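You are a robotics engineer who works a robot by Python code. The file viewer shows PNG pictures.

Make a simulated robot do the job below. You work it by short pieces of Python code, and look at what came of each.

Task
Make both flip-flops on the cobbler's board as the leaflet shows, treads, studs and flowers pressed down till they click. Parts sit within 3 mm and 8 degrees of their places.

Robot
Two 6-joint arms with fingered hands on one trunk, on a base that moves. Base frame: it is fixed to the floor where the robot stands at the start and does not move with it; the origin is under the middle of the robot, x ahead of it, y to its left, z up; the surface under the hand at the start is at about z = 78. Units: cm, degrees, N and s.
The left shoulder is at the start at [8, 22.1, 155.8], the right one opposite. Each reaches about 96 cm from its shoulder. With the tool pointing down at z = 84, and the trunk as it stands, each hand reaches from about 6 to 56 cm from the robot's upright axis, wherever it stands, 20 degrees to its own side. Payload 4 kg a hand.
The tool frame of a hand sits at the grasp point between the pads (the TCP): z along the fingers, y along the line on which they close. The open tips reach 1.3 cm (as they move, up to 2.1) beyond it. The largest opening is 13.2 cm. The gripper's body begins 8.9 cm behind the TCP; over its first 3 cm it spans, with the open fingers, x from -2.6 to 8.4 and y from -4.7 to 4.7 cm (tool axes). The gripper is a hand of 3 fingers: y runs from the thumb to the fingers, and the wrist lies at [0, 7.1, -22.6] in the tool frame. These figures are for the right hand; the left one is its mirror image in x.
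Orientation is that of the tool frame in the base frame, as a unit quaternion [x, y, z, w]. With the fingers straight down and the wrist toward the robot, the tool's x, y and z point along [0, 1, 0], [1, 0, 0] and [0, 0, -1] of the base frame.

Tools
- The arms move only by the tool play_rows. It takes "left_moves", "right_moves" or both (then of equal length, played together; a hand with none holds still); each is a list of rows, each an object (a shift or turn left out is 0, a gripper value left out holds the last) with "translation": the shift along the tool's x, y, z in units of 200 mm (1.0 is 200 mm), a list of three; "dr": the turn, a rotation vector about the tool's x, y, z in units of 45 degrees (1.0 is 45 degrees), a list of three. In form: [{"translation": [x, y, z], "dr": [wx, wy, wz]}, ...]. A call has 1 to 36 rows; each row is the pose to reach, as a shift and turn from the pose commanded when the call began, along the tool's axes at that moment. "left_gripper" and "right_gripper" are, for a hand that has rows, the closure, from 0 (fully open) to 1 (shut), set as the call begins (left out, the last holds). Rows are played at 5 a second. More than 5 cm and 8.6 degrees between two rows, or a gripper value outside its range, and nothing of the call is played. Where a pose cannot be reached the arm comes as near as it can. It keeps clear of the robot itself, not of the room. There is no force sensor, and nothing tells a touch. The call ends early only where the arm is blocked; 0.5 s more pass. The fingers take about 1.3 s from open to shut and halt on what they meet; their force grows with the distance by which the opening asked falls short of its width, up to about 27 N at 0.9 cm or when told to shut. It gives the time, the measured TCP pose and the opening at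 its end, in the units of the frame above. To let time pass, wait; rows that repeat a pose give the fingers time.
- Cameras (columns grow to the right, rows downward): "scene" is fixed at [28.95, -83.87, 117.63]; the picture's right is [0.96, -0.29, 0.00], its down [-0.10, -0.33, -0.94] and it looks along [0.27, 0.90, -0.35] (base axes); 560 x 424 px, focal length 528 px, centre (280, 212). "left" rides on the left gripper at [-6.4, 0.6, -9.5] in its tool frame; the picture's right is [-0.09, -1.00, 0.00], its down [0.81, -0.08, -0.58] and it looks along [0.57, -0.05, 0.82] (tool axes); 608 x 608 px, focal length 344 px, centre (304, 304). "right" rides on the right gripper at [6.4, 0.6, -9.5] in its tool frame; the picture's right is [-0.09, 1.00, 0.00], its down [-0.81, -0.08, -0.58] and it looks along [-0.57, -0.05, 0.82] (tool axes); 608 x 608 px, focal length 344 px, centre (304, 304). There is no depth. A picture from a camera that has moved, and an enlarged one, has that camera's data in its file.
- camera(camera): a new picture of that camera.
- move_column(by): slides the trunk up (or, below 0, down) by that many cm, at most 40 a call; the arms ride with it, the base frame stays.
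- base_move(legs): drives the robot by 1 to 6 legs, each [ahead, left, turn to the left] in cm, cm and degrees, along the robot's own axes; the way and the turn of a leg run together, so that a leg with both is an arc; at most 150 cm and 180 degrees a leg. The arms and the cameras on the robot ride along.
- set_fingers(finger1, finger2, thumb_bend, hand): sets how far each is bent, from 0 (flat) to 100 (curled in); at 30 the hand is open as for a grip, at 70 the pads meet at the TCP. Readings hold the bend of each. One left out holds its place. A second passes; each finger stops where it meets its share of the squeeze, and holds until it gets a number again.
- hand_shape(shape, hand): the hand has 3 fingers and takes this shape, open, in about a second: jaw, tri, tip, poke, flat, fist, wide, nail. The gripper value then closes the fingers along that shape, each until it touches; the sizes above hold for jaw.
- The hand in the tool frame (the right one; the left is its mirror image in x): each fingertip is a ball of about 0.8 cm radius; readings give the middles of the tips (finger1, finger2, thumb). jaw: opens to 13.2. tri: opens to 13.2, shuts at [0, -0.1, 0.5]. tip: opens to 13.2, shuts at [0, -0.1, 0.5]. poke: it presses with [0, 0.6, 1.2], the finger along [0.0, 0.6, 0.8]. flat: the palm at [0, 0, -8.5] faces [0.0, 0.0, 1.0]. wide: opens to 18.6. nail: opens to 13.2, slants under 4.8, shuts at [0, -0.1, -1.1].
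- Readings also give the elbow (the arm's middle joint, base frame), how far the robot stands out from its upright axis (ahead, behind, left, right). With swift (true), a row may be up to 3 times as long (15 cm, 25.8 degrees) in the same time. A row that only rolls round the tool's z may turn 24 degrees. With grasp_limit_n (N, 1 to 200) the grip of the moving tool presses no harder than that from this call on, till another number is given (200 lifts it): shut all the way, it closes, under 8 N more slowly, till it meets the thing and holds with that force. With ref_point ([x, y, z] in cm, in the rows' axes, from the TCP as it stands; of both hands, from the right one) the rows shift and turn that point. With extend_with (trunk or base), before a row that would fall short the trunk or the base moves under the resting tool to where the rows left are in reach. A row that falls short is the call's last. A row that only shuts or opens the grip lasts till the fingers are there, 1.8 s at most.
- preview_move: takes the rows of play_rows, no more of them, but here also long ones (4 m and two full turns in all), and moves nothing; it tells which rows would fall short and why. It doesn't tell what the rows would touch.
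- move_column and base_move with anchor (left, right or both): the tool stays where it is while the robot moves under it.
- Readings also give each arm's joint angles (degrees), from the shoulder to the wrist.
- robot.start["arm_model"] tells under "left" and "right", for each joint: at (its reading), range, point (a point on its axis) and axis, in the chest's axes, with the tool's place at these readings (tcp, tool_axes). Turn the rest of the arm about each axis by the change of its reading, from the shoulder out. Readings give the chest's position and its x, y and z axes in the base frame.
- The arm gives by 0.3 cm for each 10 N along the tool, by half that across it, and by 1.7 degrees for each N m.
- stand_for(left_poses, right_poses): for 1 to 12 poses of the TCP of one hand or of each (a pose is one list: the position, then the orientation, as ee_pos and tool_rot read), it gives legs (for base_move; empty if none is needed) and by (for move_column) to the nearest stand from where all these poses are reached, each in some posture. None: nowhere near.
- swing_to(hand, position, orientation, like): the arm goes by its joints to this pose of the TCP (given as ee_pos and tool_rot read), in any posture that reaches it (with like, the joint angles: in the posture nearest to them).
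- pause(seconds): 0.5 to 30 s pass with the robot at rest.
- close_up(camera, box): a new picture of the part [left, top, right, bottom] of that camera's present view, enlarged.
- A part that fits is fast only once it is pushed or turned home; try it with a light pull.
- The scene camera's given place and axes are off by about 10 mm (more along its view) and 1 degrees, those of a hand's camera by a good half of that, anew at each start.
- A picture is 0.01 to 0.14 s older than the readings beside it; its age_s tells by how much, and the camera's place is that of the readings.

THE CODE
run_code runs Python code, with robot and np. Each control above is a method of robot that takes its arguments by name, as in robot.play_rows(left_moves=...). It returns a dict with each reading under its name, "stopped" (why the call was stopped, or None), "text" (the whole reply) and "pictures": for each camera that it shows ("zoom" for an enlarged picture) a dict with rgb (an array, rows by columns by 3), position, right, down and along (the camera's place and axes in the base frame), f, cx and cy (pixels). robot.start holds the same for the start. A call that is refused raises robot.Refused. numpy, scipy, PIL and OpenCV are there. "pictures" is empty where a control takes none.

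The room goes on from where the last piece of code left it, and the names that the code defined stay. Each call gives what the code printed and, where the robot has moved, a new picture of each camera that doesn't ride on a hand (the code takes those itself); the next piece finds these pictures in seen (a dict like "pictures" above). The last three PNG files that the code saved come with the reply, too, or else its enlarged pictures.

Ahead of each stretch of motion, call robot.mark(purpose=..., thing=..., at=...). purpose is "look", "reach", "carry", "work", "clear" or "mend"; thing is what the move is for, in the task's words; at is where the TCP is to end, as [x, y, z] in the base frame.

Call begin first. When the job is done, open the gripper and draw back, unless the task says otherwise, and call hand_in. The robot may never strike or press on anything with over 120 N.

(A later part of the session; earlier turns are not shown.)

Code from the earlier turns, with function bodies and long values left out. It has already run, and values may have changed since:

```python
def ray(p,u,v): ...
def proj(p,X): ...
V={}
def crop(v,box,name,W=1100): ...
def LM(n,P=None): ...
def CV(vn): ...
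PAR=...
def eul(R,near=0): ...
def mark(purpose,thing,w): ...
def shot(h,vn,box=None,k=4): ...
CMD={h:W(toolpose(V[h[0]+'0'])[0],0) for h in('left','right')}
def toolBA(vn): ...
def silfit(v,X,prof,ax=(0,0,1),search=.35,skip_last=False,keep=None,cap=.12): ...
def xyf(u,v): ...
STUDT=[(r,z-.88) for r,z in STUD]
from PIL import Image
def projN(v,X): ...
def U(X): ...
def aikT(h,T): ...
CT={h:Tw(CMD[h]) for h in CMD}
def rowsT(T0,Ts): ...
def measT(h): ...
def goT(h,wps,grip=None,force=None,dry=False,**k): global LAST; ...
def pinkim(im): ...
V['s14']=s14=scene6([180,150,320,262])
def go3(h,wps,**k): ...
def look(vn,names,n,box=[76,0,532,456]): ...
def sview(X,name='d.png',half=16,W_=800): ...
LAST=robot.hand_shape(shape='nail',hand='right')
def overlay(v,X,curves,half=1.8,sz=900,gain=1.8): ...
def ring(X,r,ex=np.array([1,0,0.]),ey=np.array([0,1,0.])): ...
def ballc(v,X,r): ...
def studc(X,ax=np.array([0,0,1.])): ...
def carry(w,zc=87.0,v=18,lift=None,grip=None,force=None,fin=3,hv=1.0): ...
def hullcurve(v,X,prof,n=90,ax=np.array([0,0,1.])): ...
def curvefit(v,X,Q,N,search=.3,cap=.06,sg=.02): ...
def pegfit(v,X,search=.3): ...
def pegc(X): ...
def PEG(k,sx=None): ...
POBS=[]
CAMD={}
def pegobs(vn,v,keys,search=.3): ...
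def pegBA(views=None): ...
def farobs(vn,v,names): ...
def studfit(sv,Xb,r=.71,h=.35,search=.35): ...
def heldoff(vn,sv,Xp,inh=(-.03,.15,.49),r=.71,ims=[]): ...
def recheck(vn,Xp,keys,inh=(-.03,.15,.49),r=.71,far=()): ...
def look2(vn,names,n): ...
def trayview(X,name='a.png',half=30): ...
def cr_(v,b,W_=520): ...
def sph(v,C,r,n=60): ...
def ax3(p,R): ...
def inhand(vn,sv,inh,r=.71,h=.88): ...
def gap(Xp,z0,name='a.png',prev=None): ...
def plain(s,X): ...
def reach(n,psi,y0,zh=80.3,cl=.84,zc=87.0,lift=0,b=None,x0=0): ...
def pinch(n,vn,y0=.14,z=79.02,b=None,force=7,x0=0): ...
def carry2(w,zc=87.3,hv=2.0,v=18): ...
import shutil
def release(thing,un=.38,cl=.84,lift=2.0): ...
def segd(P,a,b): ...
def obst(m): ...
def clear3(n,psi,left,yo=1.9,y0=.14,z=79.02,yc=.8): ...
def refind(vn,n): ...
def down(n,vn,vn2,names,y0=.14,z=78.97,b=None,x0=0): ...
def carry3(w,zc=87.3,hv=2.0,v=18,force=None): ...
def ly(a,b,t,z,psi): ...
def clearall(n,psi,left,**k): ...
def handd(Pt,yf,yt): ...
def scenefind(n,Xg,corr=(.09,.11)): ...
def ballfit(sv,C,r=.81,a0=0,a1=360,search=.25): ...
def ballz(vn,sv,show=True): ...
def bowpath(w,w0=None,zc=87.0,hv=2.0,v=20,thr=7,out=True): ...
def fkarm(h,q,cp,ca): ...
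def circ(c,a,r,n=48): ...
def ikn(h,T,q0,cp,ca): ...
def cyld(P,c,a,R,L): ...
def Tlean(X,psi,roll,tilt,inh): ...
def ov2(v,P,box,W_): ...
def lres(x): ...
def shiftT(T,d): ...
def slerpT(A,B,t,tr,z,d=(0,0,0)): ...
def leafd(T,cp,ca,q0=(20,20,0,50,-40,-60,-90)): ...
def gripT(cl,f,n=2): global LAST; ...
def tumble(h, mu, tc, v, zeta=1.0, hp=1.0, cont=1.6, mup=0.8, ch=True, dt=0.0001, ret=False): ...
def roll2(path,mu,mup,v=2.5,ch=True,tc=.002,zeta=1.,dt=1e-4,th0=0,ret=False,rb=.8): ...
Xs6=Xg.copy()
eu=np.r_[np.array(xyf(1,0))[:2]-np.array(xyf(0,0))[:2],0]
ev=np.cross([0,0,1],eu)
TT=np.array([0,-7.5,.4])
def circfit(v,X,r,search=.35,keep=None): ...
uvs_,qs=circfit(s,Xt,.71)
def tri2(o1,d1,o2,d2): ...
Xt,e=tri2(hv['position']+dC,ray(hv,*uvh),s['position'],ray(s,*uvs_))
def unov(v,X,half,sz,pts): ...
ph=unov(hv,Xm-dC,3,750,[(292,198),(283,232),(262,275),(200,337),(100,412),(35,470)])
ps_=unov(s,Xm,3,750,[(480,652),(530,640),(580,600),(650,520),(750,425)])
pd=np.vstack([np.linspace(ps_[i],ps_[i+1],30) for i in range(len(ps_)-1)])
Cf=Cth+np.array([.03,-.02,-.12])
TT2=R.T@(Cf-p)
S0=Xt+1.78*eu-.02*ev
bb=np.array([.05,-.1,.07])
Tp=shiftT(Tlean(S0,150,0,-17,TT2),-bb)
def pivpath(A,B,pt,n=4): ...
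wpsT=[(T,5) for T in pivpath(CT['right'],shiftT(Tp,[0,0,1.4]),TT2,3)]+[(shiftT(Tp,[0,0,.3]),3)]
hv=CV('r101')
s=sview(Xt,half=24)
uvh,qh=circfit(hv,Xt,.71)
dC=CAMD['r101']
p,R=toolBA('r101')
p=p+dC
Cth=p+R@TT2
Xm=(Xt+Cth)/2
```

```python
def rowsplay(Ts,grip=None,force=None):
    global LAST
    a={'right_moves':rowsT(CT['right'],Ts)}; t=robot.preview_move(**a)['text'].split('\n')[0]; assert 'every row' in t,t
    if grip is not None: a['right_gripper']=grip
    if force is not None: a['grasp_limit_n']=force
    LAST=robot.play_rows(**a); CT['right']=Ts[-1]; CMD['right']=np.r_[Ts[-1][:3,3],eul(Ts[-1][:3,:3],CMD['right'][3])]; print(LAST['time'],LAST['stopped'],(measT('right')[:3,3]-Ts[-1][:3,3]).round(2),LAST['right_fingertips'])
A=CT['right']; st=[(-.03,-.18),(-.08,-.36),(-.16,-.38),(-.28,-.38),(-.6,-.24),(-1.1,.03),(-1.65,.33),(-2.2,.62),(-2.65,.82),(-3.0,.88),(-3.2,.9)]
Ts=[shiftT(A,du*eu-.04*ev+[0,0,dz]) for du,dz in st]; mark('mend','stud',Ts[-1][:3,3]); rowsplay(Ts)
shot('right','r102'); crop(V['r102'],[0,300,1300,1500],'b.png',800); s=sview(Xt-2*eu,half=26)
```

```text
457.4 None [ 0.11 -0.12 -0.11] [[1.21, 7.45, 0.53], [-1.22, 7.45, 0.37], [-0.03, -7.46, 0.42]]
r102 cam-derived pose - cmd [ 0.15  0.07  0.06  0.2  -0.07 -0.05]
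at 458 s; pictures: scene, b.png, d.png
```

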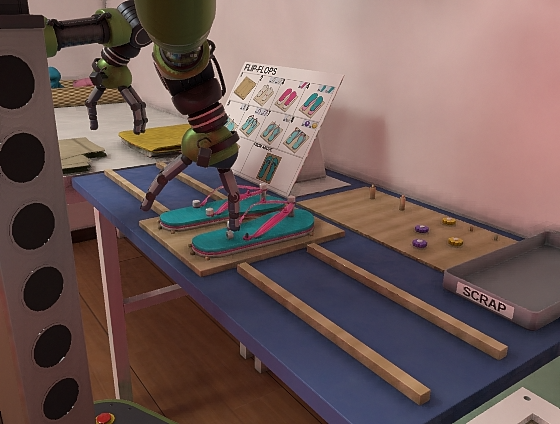

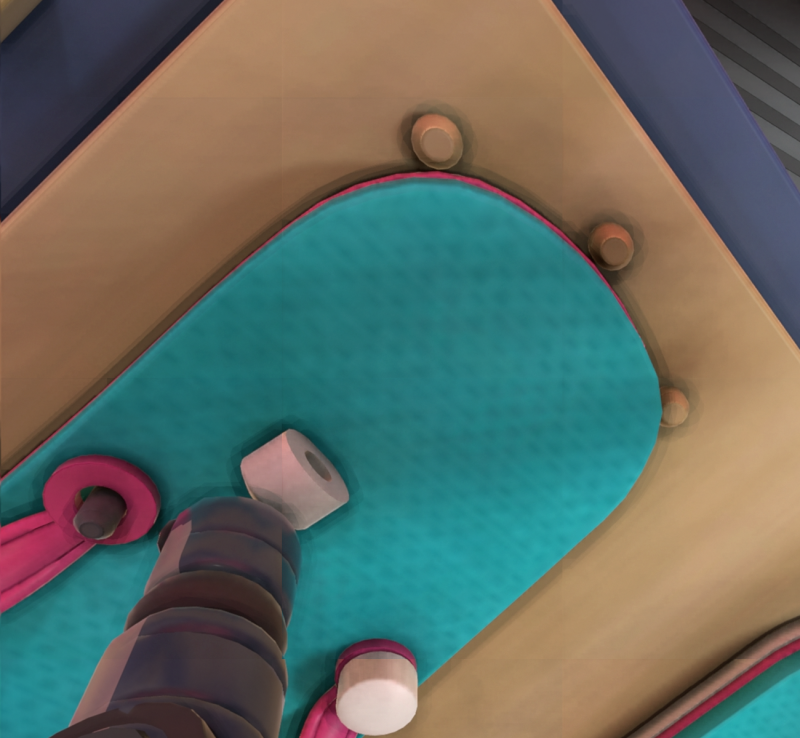

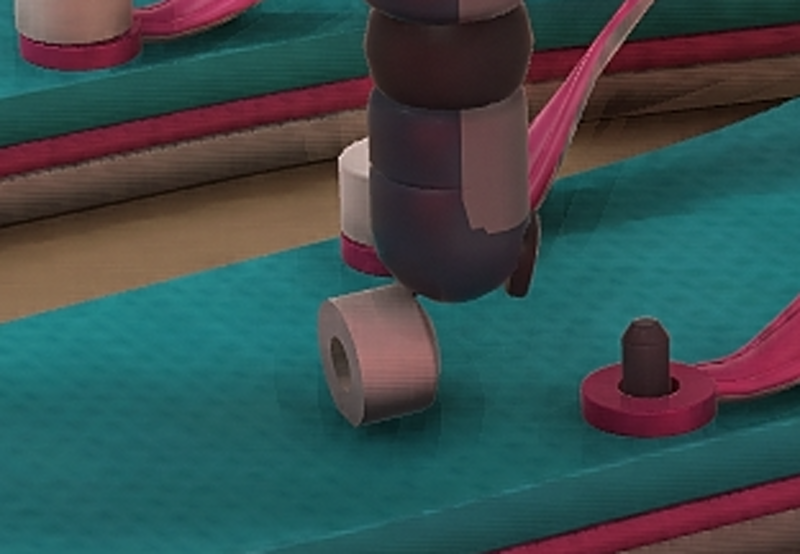

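```python
hv=CV('r102'); ims=pegobs('r102',hv,['Lo']); farobs('r102',hv,['WR_o^']); pegBA(); dC=CAMD['r102']; p,R=toolBA('r102'); p=p+dC; Cth=p+R@TT2
k=1300/800; a=np.array([317*k,300+465*k])
uv=proj(s14,Xt-2*eu)/6; half=26; b_=[int(uv[0]-half),int(uv[1]-half*.8),int(uv[0]+half),int(uv[1]+half*.6)]; k2=6*(b_[2]-b_[0])/800
c=np.array([6*b_[0]+342*k2,6*b_[1]+363*k2]); Xf,e=tri2(hv['position']+dC,ray(hv,*a),s['position'],ray(s,*c)); print('\nface',U(Xf).round(2),e,'thumb',U(Cth).round(2))
def lay(Xf,az,el=0):
    ax=np.cos(np.radians(el))*(np.cos(np.radians(az))*eu+np.sin(np.radians(az))*ev)+[0,0,np.sin(np.radians(el))]
    return [(circ(Xf,ax,.71),(0,255,0)),(circ(Xf,ax,.3,20),(0,255,0)),(circ(Xf-.86*ax,ax,.71),(255,255,0))]
row=[]
for az in (180,190):
    cs=lay(Xf,az); row.append(np.vstack([overlay(hv,Xf-dC,[(P-dC,c_) for P,c_ in cs],1.6,480,1.7),overlay(s,Xf,cs+[(sph(s,Cth,.8),(0,255,255))],1.6,480,2.0)]))
Image.fromarray(np.hstack(row)).save('a.png')
```

```text
Lo q 0.99 [0.03 0.04 0.13]; WR_o^ [0.05 0.18 0.13]; SX [ 0.01 -0.08 -0.01  0.31  0.05 -0.02 -0.02 -0.54] bad []

face [ 41.14 -15.63  81.62] 0.024729128424612893 thumb [ 42.48 -15.83  82.97]
at 458 s; pictures: a.png
```

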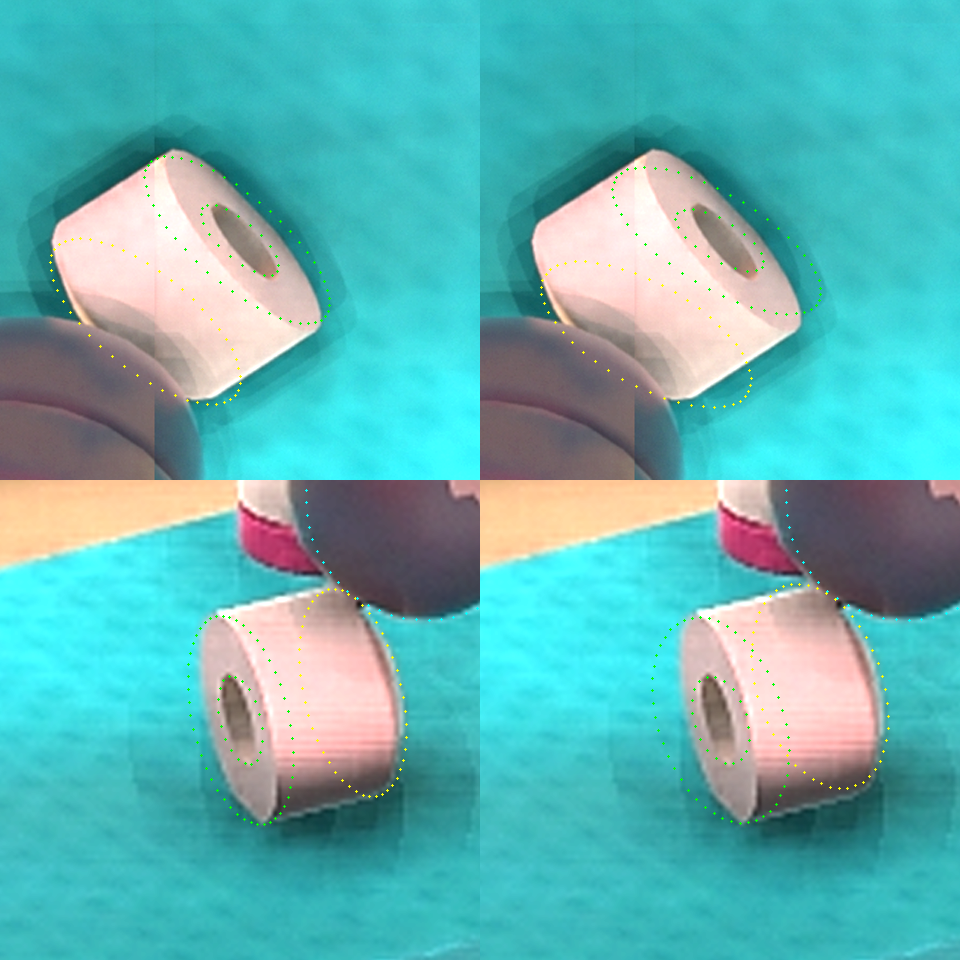

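```python
ax=np.cos(np.radians(171))*eu+np.sin(np.radians(171))*ev
print([roll2([(-1.55,1.28+dz),(-1.3+dx,1.28+dz),(.25+dx,1.9+dz),(.35+dx,2.6)],mu,mup,th0=90,v=3) for mu,mup in((.5,.8),(1,1.2)) for dz in(-.1,.1) for dx in(-.15,.15)])
A=CT['right']; base=Xf-1.0*ax; base[2]=80.92   # dome face, at floor level
pts=[(-.75,2.12),(-1.05,1.95),(-1.08,1.55),(-1.05,1.28),(-.95,1.26),(-.78,1.27),(-.4,1.42),(.05,1.6),(.5,1.78),(.85,1.95),(.95,2.4),(.95,3.0),(.95,3.4)]
Ts=[shiftT(A,base+a_*ax+[0,0,z_]-Cth) for a_,z_ in pts]; mark('mend','stud',Ts[-1][:3,3]); rowsplay(Ts)
shot('right','r103'); crop(V['r103'],[0,300,1300,1500],'b.png',800); s=sview(Xt-3*eu,half=26)
```

```text
[(180, 1.3), (180, 1.4), (180, 1.2), (180, 1.3), (180, 1.3), (180, 1.3), (180, 1.2), (180, 1.3)]
460.5 None [ 0.   -0.12 -0.09] [[1.21, 7.45, 0.53], [-1.22, 7.45, 0.37], [0.01, -7.63, 0.42]]
r103 cam-derived pose - cmd [ 0.08 -0.11  0.09  0.16  0.04 -0.07]
at 461 s; pictures: scene, b.png, d.png
```

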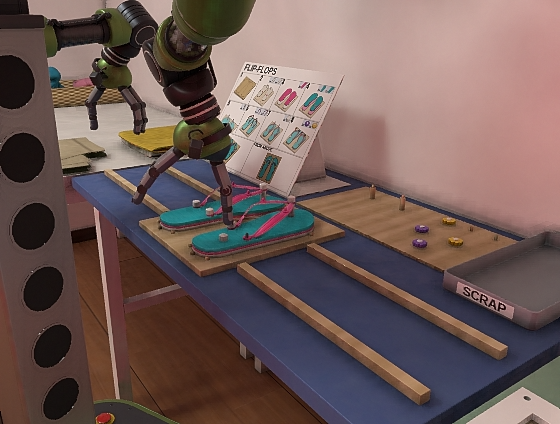

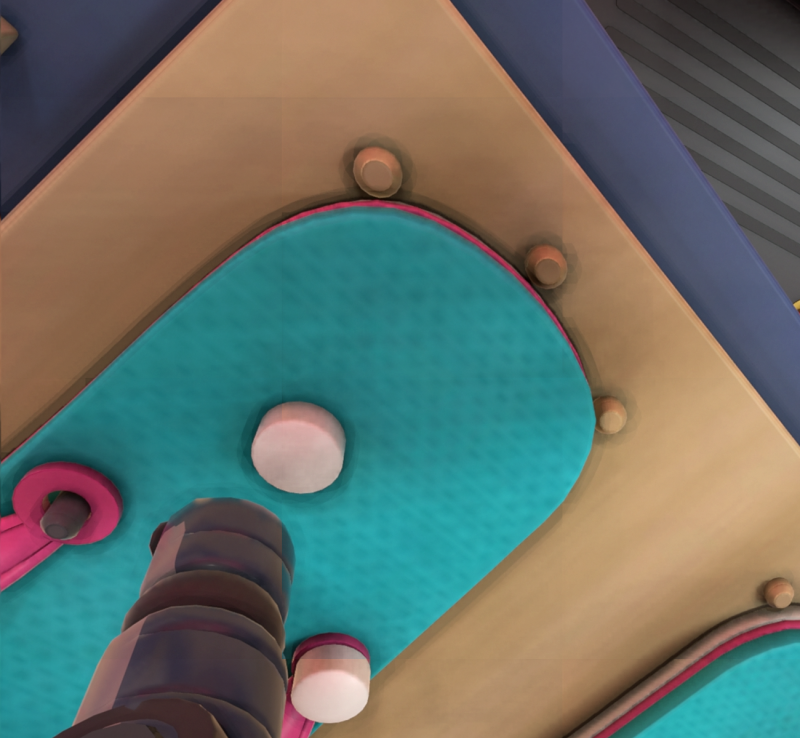

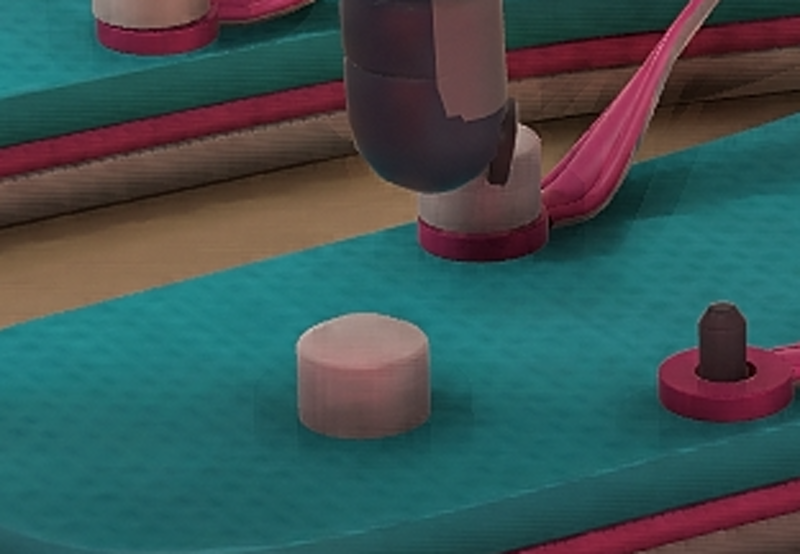

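```python
hv=CV('r103'); farobs('r103',hv,['WR_o^']); pegBA(); dC=CAMD['r103']
X0=np.r_[np.array(xyf(40.25,-15.45))[:2],81.8]
a=silfit(hv,X0-dC,STUDT); a=silfit(hv,a['X'],STUDT); uv,q,Xs=studfit(s,X0-[0,0,.88],h=.7,search=.5); 
X9,e=tri2(hv['position']+dC,ray(hv,*a['uv']),s['position'],ray(s,*proj(s,Xs+[0,0,.88]))); print('\n',X9,U(X9).round(2),e,q); PAR['st9']=X9.copy()
cs=[(ring(X9+[0,0,-.09],.71),(0,255,0)),(ring(X9+[0,0,-.88],.71),(255,255,0))]
Image.fromarray(np.hstack([overlay(hv,X9-dC,[(P-dC,c_) for P,c_ in cs],1.6,500,1.6),overlay(s,X9,cs,1.6,500,1.8)])).save('a.png')
bb=np.array([.1,-.1,.08]); Tg=shiftT(Tlean(X9,122,0,3,(0,.14,-.64)),-bb); Th=shiftT(Tg,[0,0,1.4]); A=CT['right']
wpsT=[(slerpT(A,Th,.15,.1,87.4),7),(slerpT(A,Th,.6,.6,86.8),7),(slerpT(A,Th,.95,.97,85.0),7),(Th,4)]
Ts=goT('right',wpsT,wmax=22,dry=True); print([round(float((T[:3,3]+T[:3,:3]@[0,-7.5,1.3])[2]),1) for T in Ts],[round(float(T[2,3]),1) for T in Ts])
```

```text
WR_o^ [-0.01  0.06  0.05]; SX [ 0.01 -0.08 -0.01  0.31  0.05 -0.02 -0.02 -0.54] bad []

 [43.295 -2.55  81.824] [ 40.51 -15.49  81.82] 0.019700915564674508 0.9999973578518274
14 rows every row is in reach (16, 'q2')
[83.8, 84.0, 84.3, 84.5, 84.6, 84.7, 84.6, 84.4, 84.0, 83.5, 82.9, 82.2, 81.8, 81.6] [87.1, 87.2, 87.3, 87.1, 87.0, 86.7, 86.4, 85.8, 85.2, 84.5, 83.8, 83.1, 82.7, 82.5]
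at 461 s; pictures: scene, a.png
```

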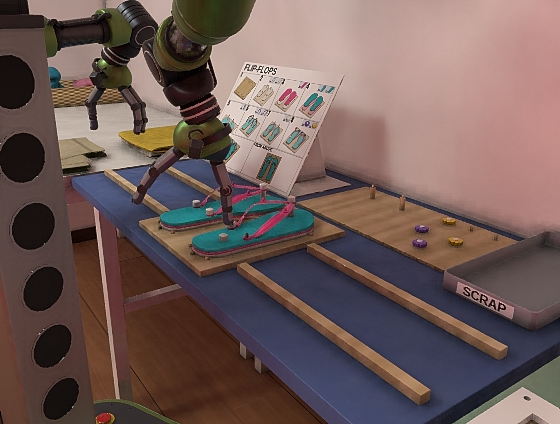

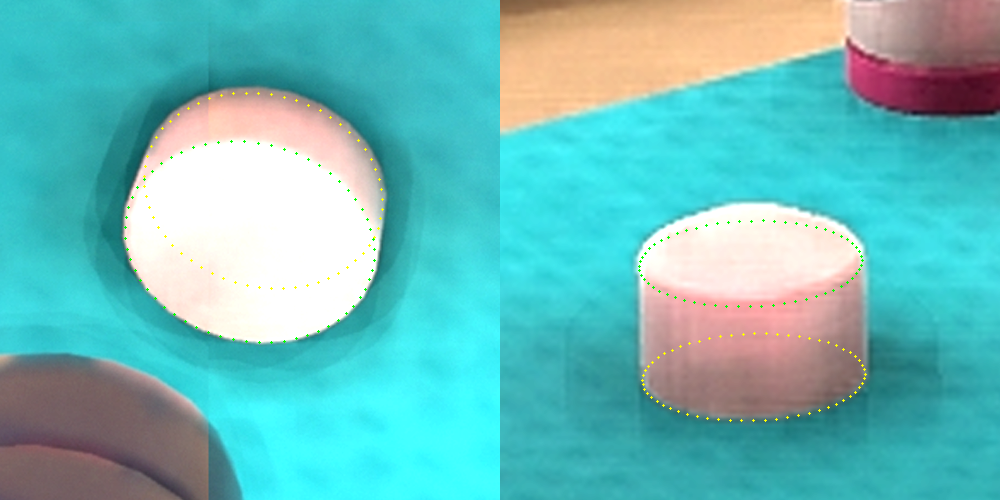

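```python
mark('mend','stud',Tg[:3,3]); goT('right',wpsT,wmax=22,grip=.86,force=30)
def boardlook(vn,X,pegs=('Ri',),far=('WR_o^',)):
    shot('right',vn); hv=CV(vn); pegobs(vn,hv,pegs); farobs(vn,hv,far)
    if X is not None:
        a=silfit(hv,X,STUDT); POBS.append((vn,hv,X.copy(),a['uv'],.02))
    pegBA(); p,R=toolBA(vn); p=p+CAMD[vn]; print('bias',(p-CT['right'][:3,3]).round(2),'TCP z %.2f'%p[2],'in tool',None if X is None else (R.T@(X-p)).round(2)); return p,R
p,R=boardlook('r104',X9,pegs=()); crop(V['r104'],[300,300,2100,2100],'b.png',800); s=sview(X9+[0,0,1],half=20); ballz('r104',s)
```

```text
14 rows every row is in reach (16, 'q2')
right t 463.7 stop None meas-cmd [ 0.11 -0.13  0.12] [0.07 0.04 0.4 ] open 1.87 [[1.19, 1.82, -1.12], [-1.18, 1.68, -1.09], [-0.03, -1.88, -1.18]] [-49.1, -40.9, 0.0, 109.2, -31.0, -98.7, -44.6]
r104 cam-derived pose - cmd [ 0.13  0.03  0.09  0.42  0.05 -0.1 ]
WR_o^ [-0.37 -0.04 -0.22]; SX [ 0.01 -0.08 -0.01  0.31  0.05 -0.02 -0.02 -0.54] bad [('r104', 'X', array([-3.1,  7. ]))]
bias [ 0.08 -0.07  0.26] TCP z 82.77 in tool [0.   0.18 0.94]
tip 0 pred z 83.63 fit z 83.72 lat [ 0.1  -0.02] sc 56
tip 2 pred z 83.88 fit z 83.96 lat [-0.1   0.02] sc 50
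at 464 s; pictures: scene, b.png, d.png, a.png
```

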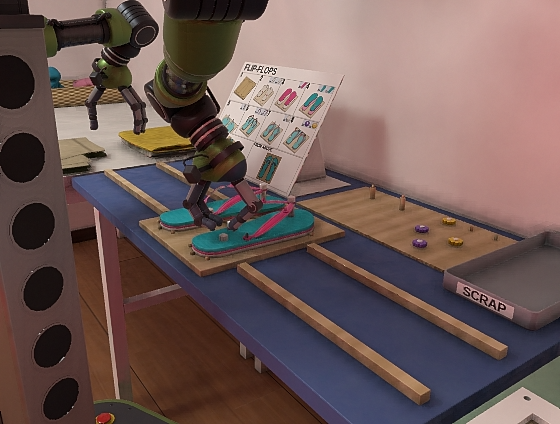

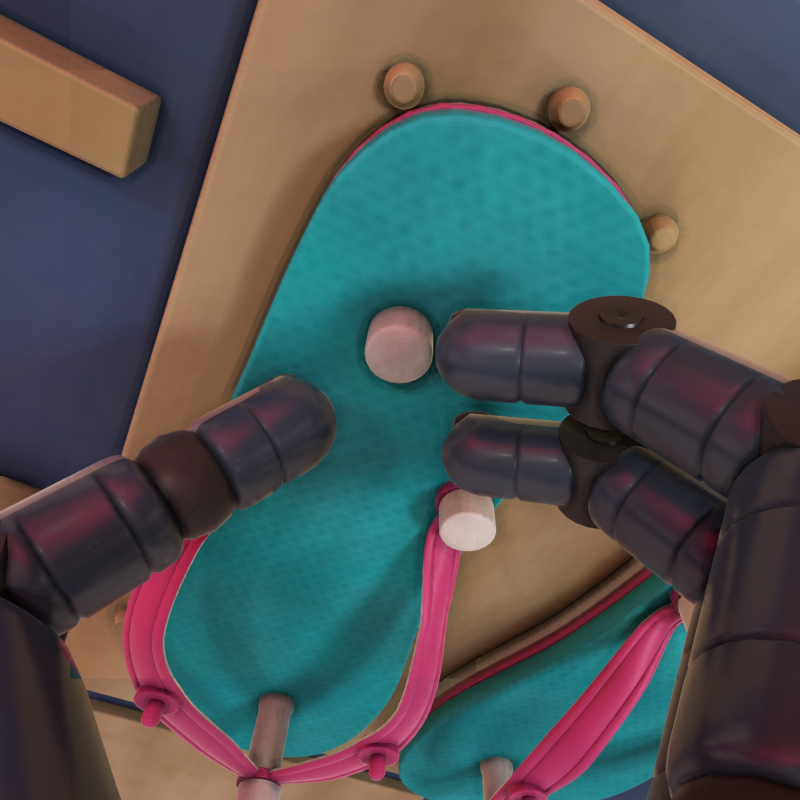

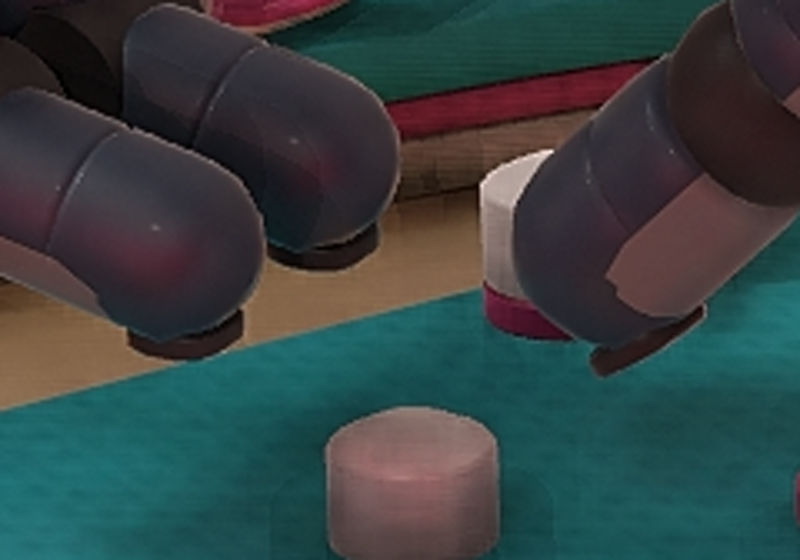

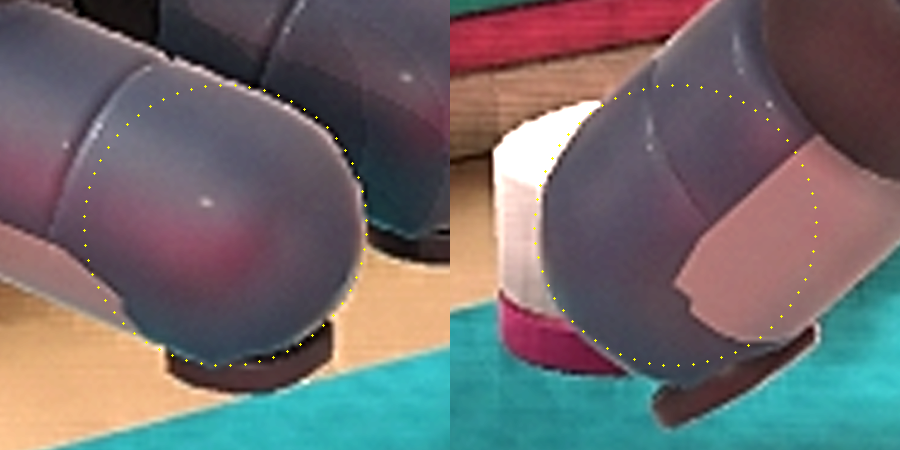

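```python
POBS[:]=[o for o in POBS if not(o[0]=='r104' and not isinstance(o[2],str) and np.linalg.norm(o[2]-LM('WR_o^'))<.01)]; CAMD.pop('r104')
pegobs('r104',CV('r104'),['Ri','Ro']); pegBA(); p,R=toolBA('r104'); p=p+CAMD['r104']; print((p-CT['right'][:3,3]).round(2),p[2],(R.T@(X9-p)).round(2))
e=R.T@(X9-(p+[0,0,-1.48])); d=R[:,0]*e[0]+R[:,1]*(e[1]-.14); d[2]=-1.48; print(d)
goT('right',[(shiftT(CT['right'],d),3)]); p,R=boardlook('r105',X9,pegs=('Ri',),far=()); s=sview(X9+[0,0,.3],half=20); ballz('r105',s)
```

```text
Ri q 0.97 [-0.04  0.01 -0.06]; Ro q 0.95 [-0.03  0.01 -0.05]; SX [ 0.   -0.09 -0.02  0.31  0.05 -0.03 -0.02 -0.56] bad []
[ 0.1  -0.03  0.17] 82.68581481769937 [0.05 0.17 0.85]
[-0.004 -0.07  -1.48 ]
5 rows every row is in reach (18, 'q6')
right t 464.9 stop None meas-cmd [ 0.02 -0.08  0.13] [0.07 0.04 0.4 ] open 1.87 [[1.19, 1.82, -1.12], [-1.18, 1.68, -1.09], [-0.03, -1.88, -1.18]] [-49.3, -39.9, 0.0, 106.1, -30.8, -96.9, -43.3]
r105 cam-derived pose - cmd [ 0.22 -0.01  0.17  0.3  -0.03 -0.03]
Ri q 0.98 [ 0.04 -0.02  0.05]; SX [ 0.   -0.1  -0.02  0.31  0.05 -0.03 -0.02 -0.56] bad []
bias [ 0.09 -0.08  0.15] TCP z 81.18 in tool [-0.05  0.16 -0.65]
tip 0 pred z 82.22 fit z 82.19 lat [ 0.01 -0.  ] sc 47
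tip 2 pred z 82.47 fit z 82.40 lat [-0.17  0.04] sc 32
at 465 s; pictures: scene, d.png, a.png
```

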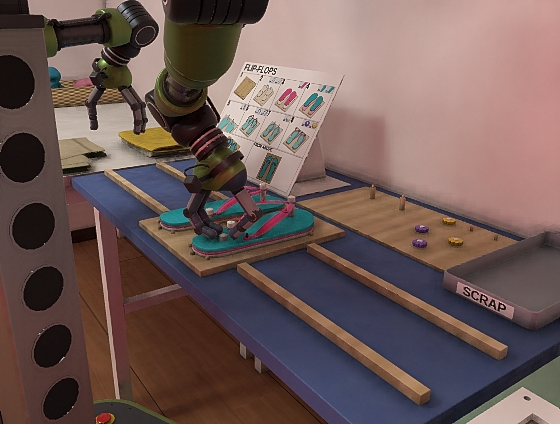

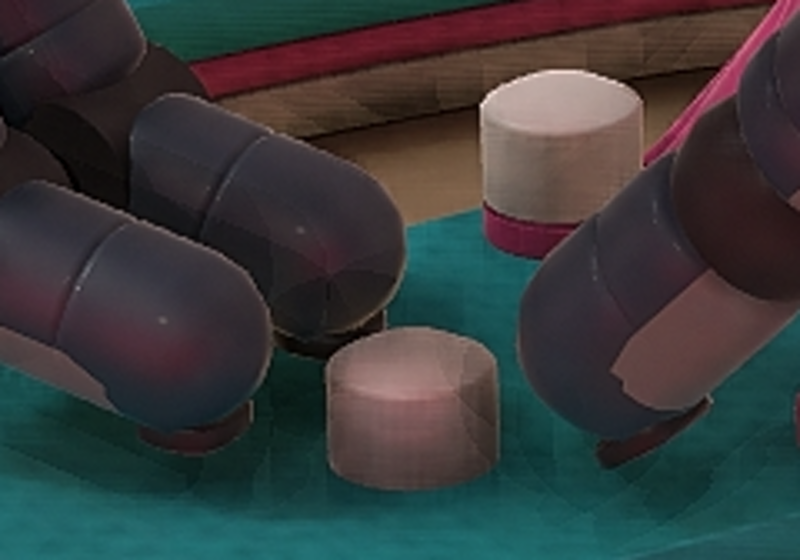

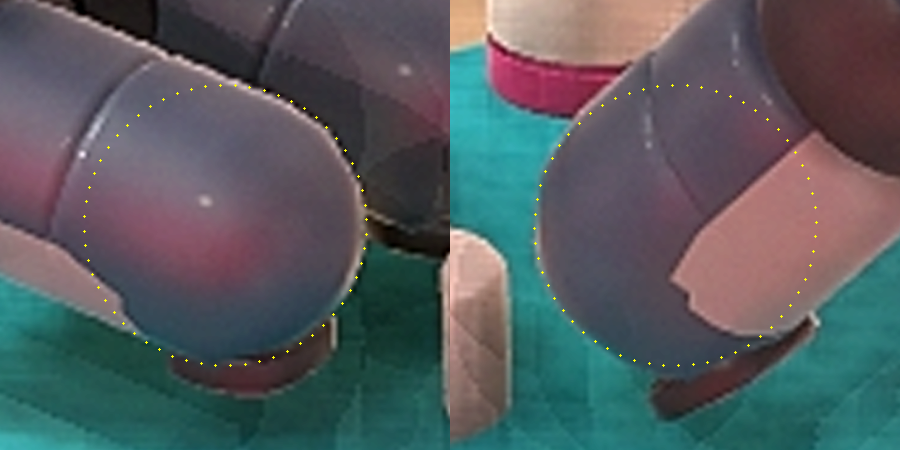

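```python
gripT(1.0,5); s=sview(X9+[0,0,.3],half=16); shot('right','r106',[76,0,532,456]); crop(V['r106'],[850,750,1650,1450],'b.png',700)
```

```text
466.5 None [43.38, -2.73, 81.18] 0.23 [[1.19, 1.1, -1.15], [-1.22, 0.72, -1.24], [0.0, -0.8, -1.25]]
r106 cam-derived pose - cmd [ 0.27 -0.01  0.19  0.28  0.01 -0.02]
at 467 s; pictures: scene, d.png, b.png
```

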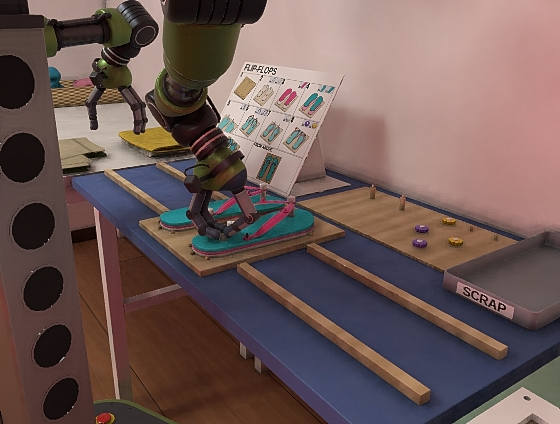

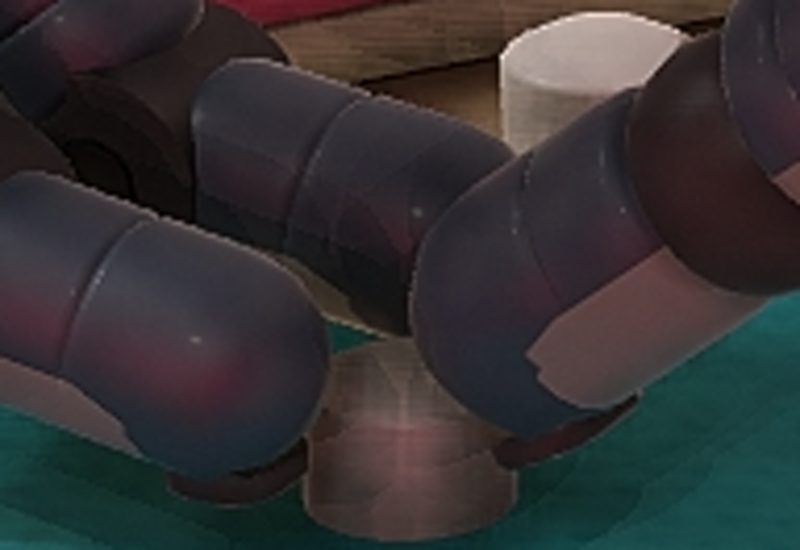

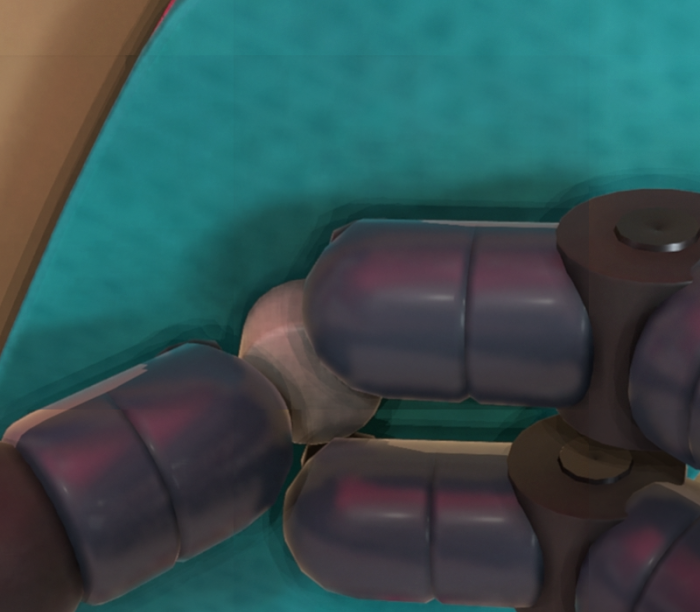

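```python
LAST=robot.pause(seconds=.8); print(LAST['right_fingertips'],LAST['right_opening'],LAST['right_ee_pos'],LAST['right_bend']); s=sview(X9+[0,0,.3],half=16); shot('right','r106',[76,0,532,456]); crop(V['r106'],[850,750,1650,1450],'b.png',700)
```

```text
[[1.19, 1.1, -1.15], [-1.21, 0.54, -1.18], [0.0, -0.8, -1.25]] 0.15 [43.39, -2.73, 81.19] [73.0, 75.0, 59.0]
r106 cam-derived pose - cmd [ 0.27 -0.02  0.2   0.29 -0.   -0.01]
at 467 s; pictures: scene, d.png, b.png
```

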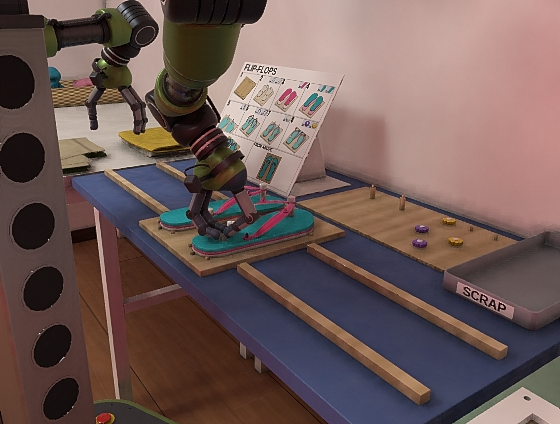

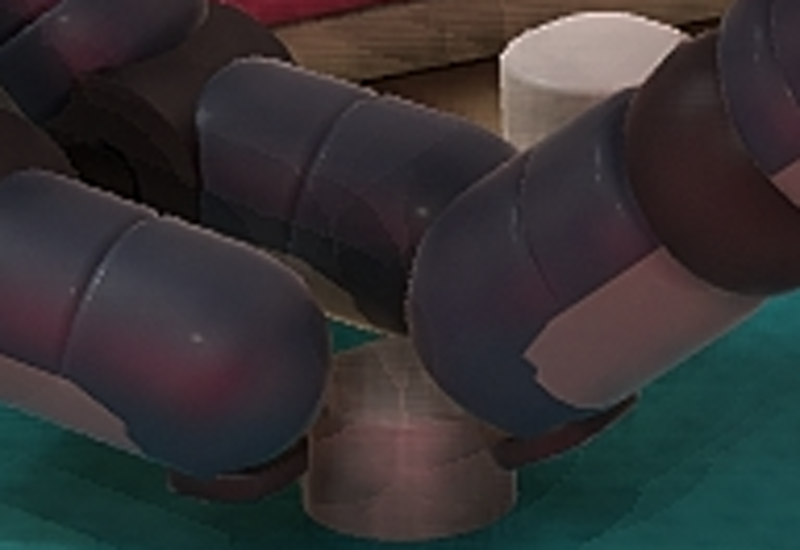

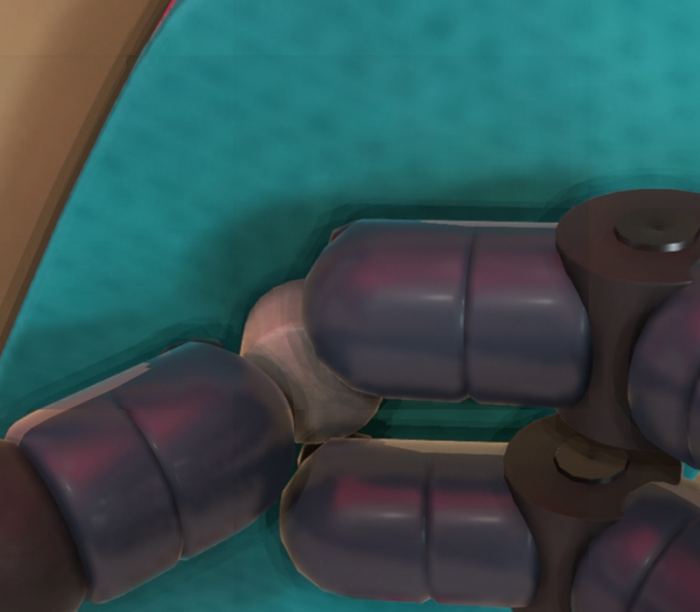

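```python
Xp=LM('WR_o^'); mark('carry','stud',Xp+[0,0,-.2]); A=CT['right']; goT('right',[(shiftT(A,[0,0,.5]),.7)])
p,R=boardlook('r107',None,pegs=('Ri',),far=()); sB=sview(p,half=16); inhand('r107',sB,(0,.22,.38))
```

```text
7 rows every row is in reach (19, 'q6')
right t 468.9 stop None meas-cmd [ 0.24 -0.08 -0.05] [0.13 0.19 0.25] open 0.0 [[1.23, 1.05, -1.1], [-1.21, 0.54, -1.18], [0.01, -0.8, -1.24]] [-48.7, -40.2, 0.0, 106.8, -31.1, -97.0, -44.0]
r107 cam-derived pose - cmd [ 0.25  0.01  0.03  0.3  -0.04 -0.03]
Ri q 0.97 [0.02 0.03 0.1 ]; SX [ 0.   -0.1  -0.01  0.31  0.05 -0.03 -0.02 -0.55] bad []
bias [ 0.24 -0.02 -0.07] TCP z 81.46 in tool None
at 469 s; pictures: scene, d.png, a.png
```

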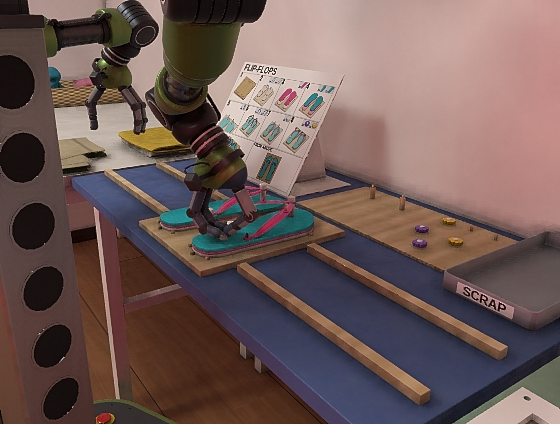

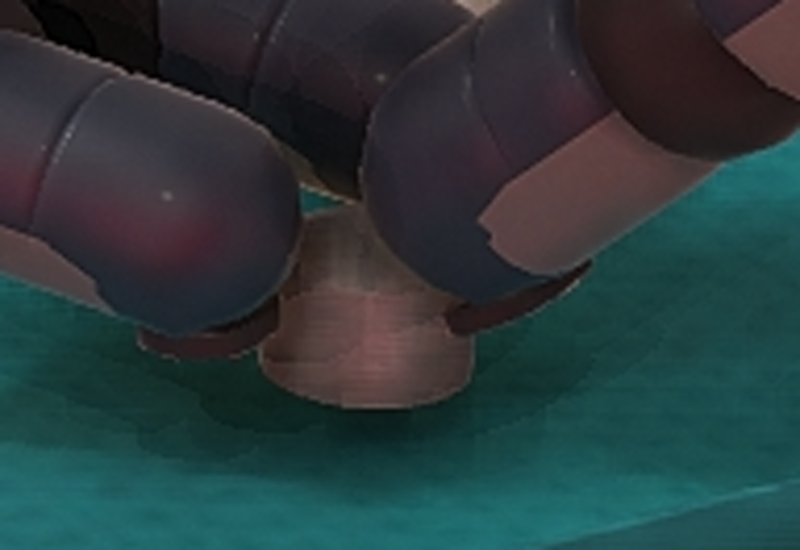

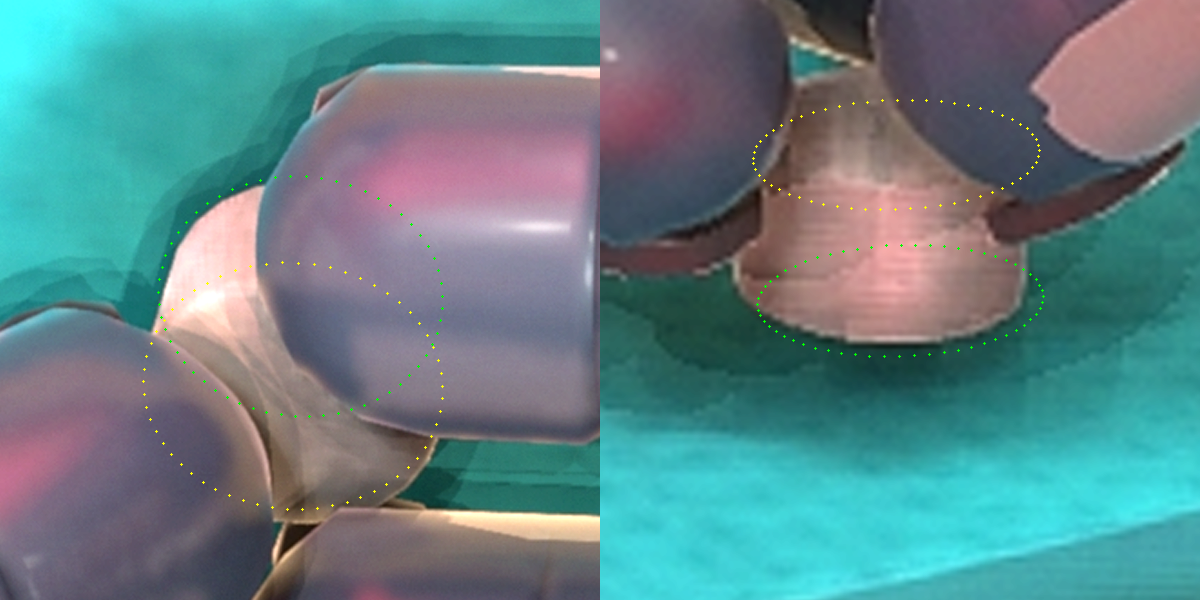

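```python
inh=(-.04,.3,.33); A=CT['right']; Tt=shiftT(Tlean(Xp+[0,0,.3],122,0,3,inh),-np.array([.15,-.07,.05]))
goT('right',[(slerpT(A,Tt,.12,1,A[2,3]+.9),4),(slerpT(A,Tt,.5,1,Tt[2,3]+.25),5),(Tt,4)])
shot('right','r108'); s=sview(Xp+[0,0,.5],half=20); hv=CV('r108'); ims=pegobs('r108',hv,['Ri','Ro']); pegBA()
off,b=heldoff('r108',s,Xp,inh,.71,ims); shutil.copy('a.png','b.png'); inhand('r108',s,inh)
```

```text
8 rows every row is in reach (19, 'q6')
right t 470.9 stop None meas-cmd [ 0.11 -0.2   0.04] [0.13 0.19 0.25] open 0.0 [[1.23, 1.05, -1.1], [-1.21, 0.54, -1.18], [0.01, -0.8, -1.24]] [-22.1, -40.8, 0.0, 109.1, -41.5, -83.7, -64.7]
r108 cam-derived pose - cmd [ 0.09 -0.11 -0.    0.42  0.01 -0.  ]
Ri q 0.98 [-0.05 -0.   -0.06]; Ro q 0.94 [-0.03 -0.01 -0.06]; SX [ 0.   -0.1  -0.02  0.32  0.05 -0.03 -0.02 -0.56] bad []

bias [ 0.15 -0.09  0.04] | hand est - pin [ 0.   -0.02  0.29] | scene q 0.99 combined - pin [ 0.05 -0.06  0.26] in tool [-0.04  0.24  0.37]
at 471 s; pictures: scene, d.png, b.png, a.png
```

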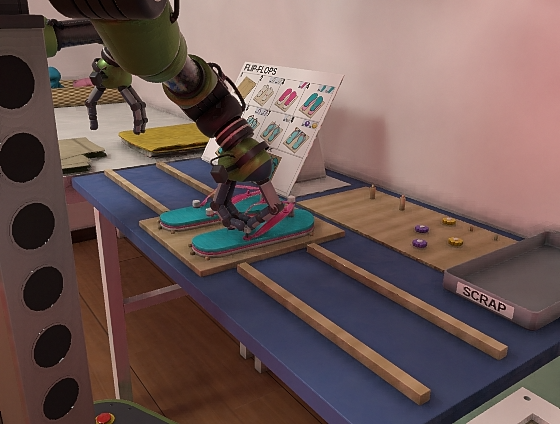

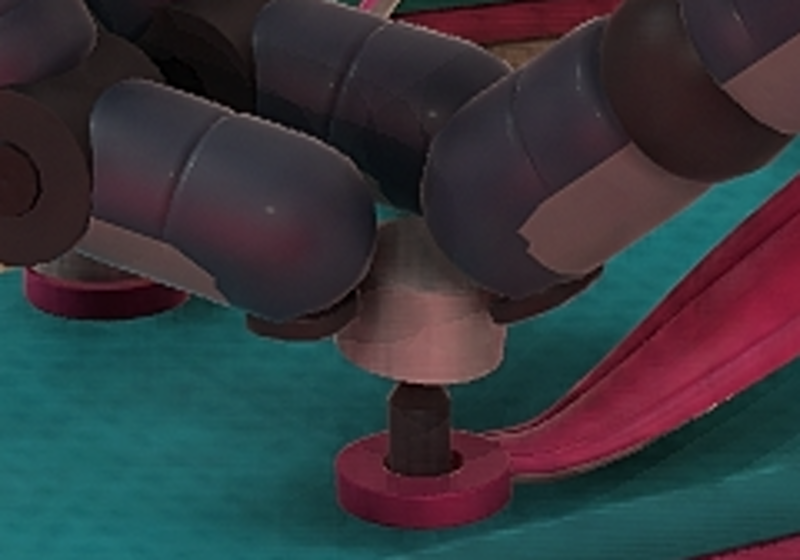

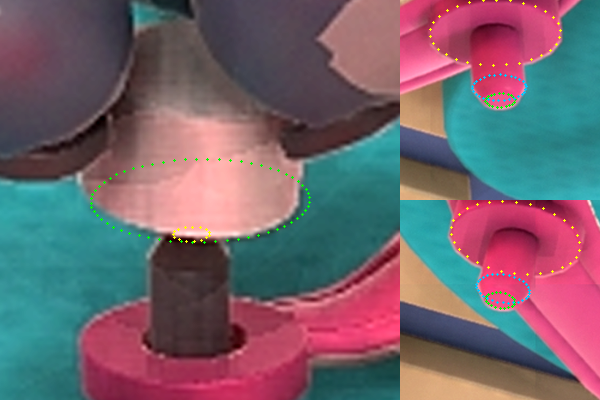

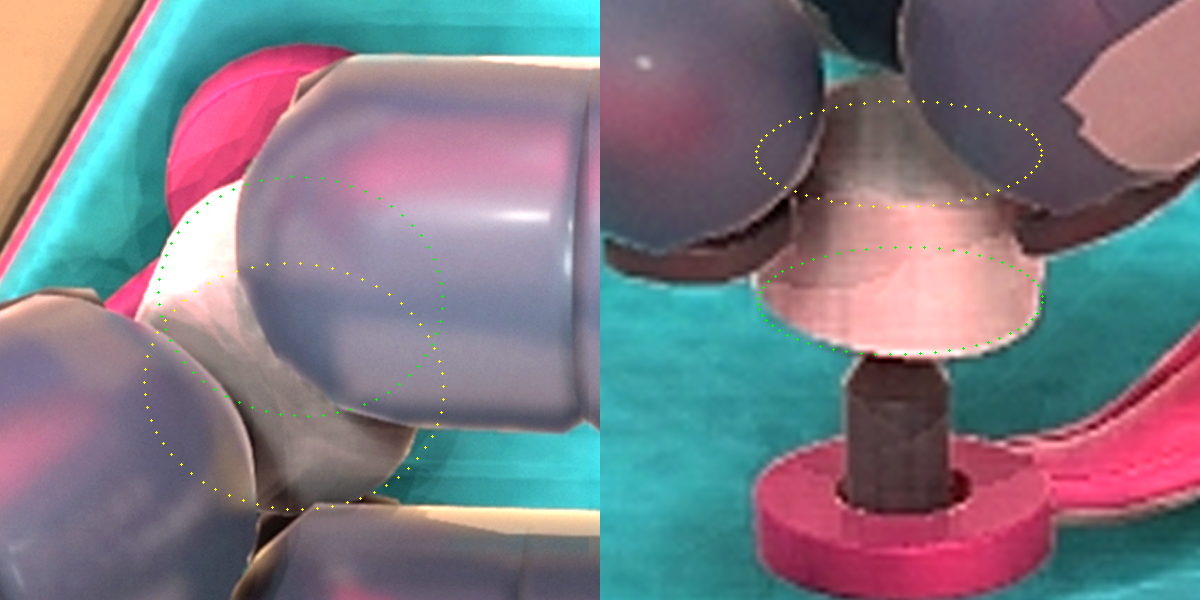

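```python
A=CT['right']; goT('right',[(shiftT(A,[0,.02,-.62]),1.2)]); G=[gap(Xp,-.43)]; Image.fromarray(G[0][1]).save('a.png')
```

```text
6 rows every row is in reach (24, 'el')
right t 472.6 stop None meas-cmd [ 0.04  0.08 -0.13] [0.13 0.19 0.25] open 0.0 [[1.19, 0.89, -1.11], [-1.25, 0.59, -1.29], [0.01, -0.8, -1.24]] [-22.9, -40.2, 0.0, 107.7, -41.3, -83.6, -63.6]
at 473 s; pictures: scene, d.png, a.png
```

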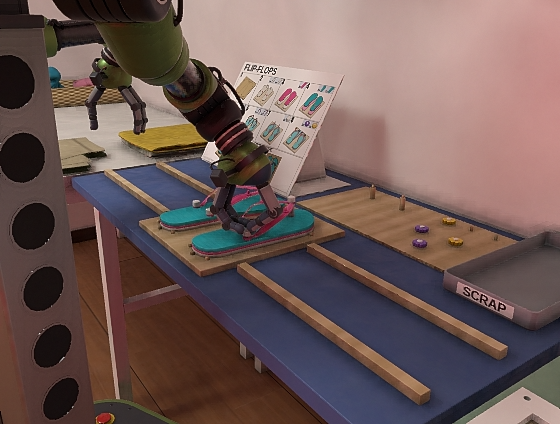

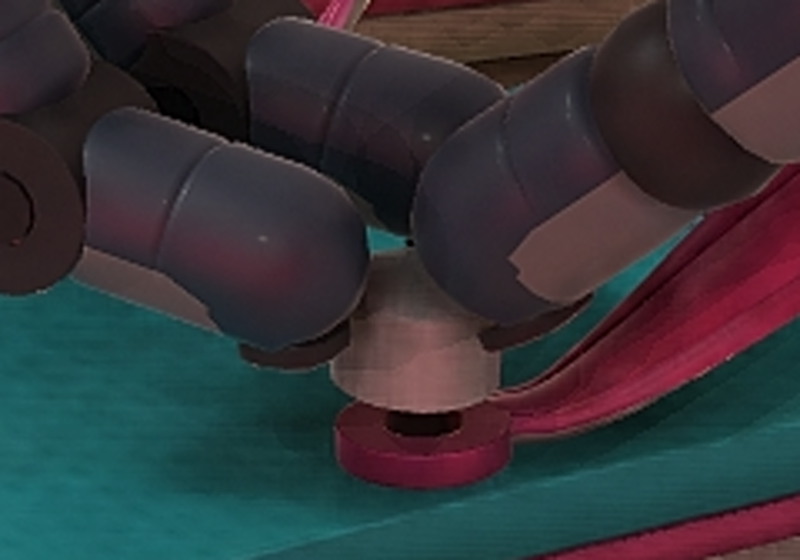

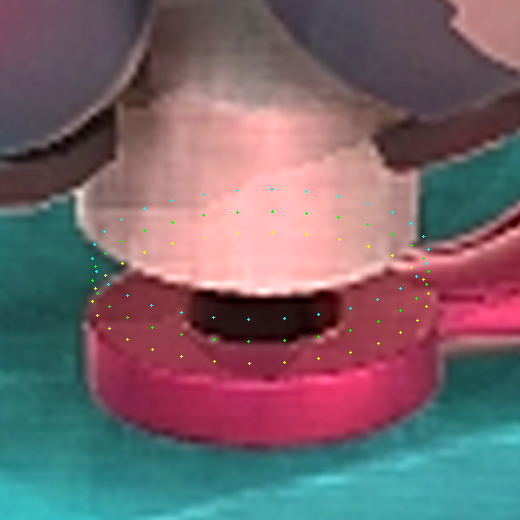

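```python
T=shiftT(CT['right'],[.05,-.05,-.98]); mark('work','stud',T[:3,3]); goT('right',[(T,1.2)]); G.append(gap(Xp,-.6)); Image.fromarray(np.hstack([g[1] for g in G])).save('a.png')
```

```text
7 rows every row is in reach (24, 'el')
right t 474.3 stop None meas-cmd [ 0.05 -0.15  0.31] [ 0.28 -0.13  0.  ] open 0.0 [[1.17, 0.82, -1.31], [-1.27, 0.47, -1.36], [-0.04, -0.68, -1.32]] [-22.1, -39.8, 0.0, 106.4, -41.7, -82.4, -63.1]
at 474 s; pictures: scene, d.png, a.png
```

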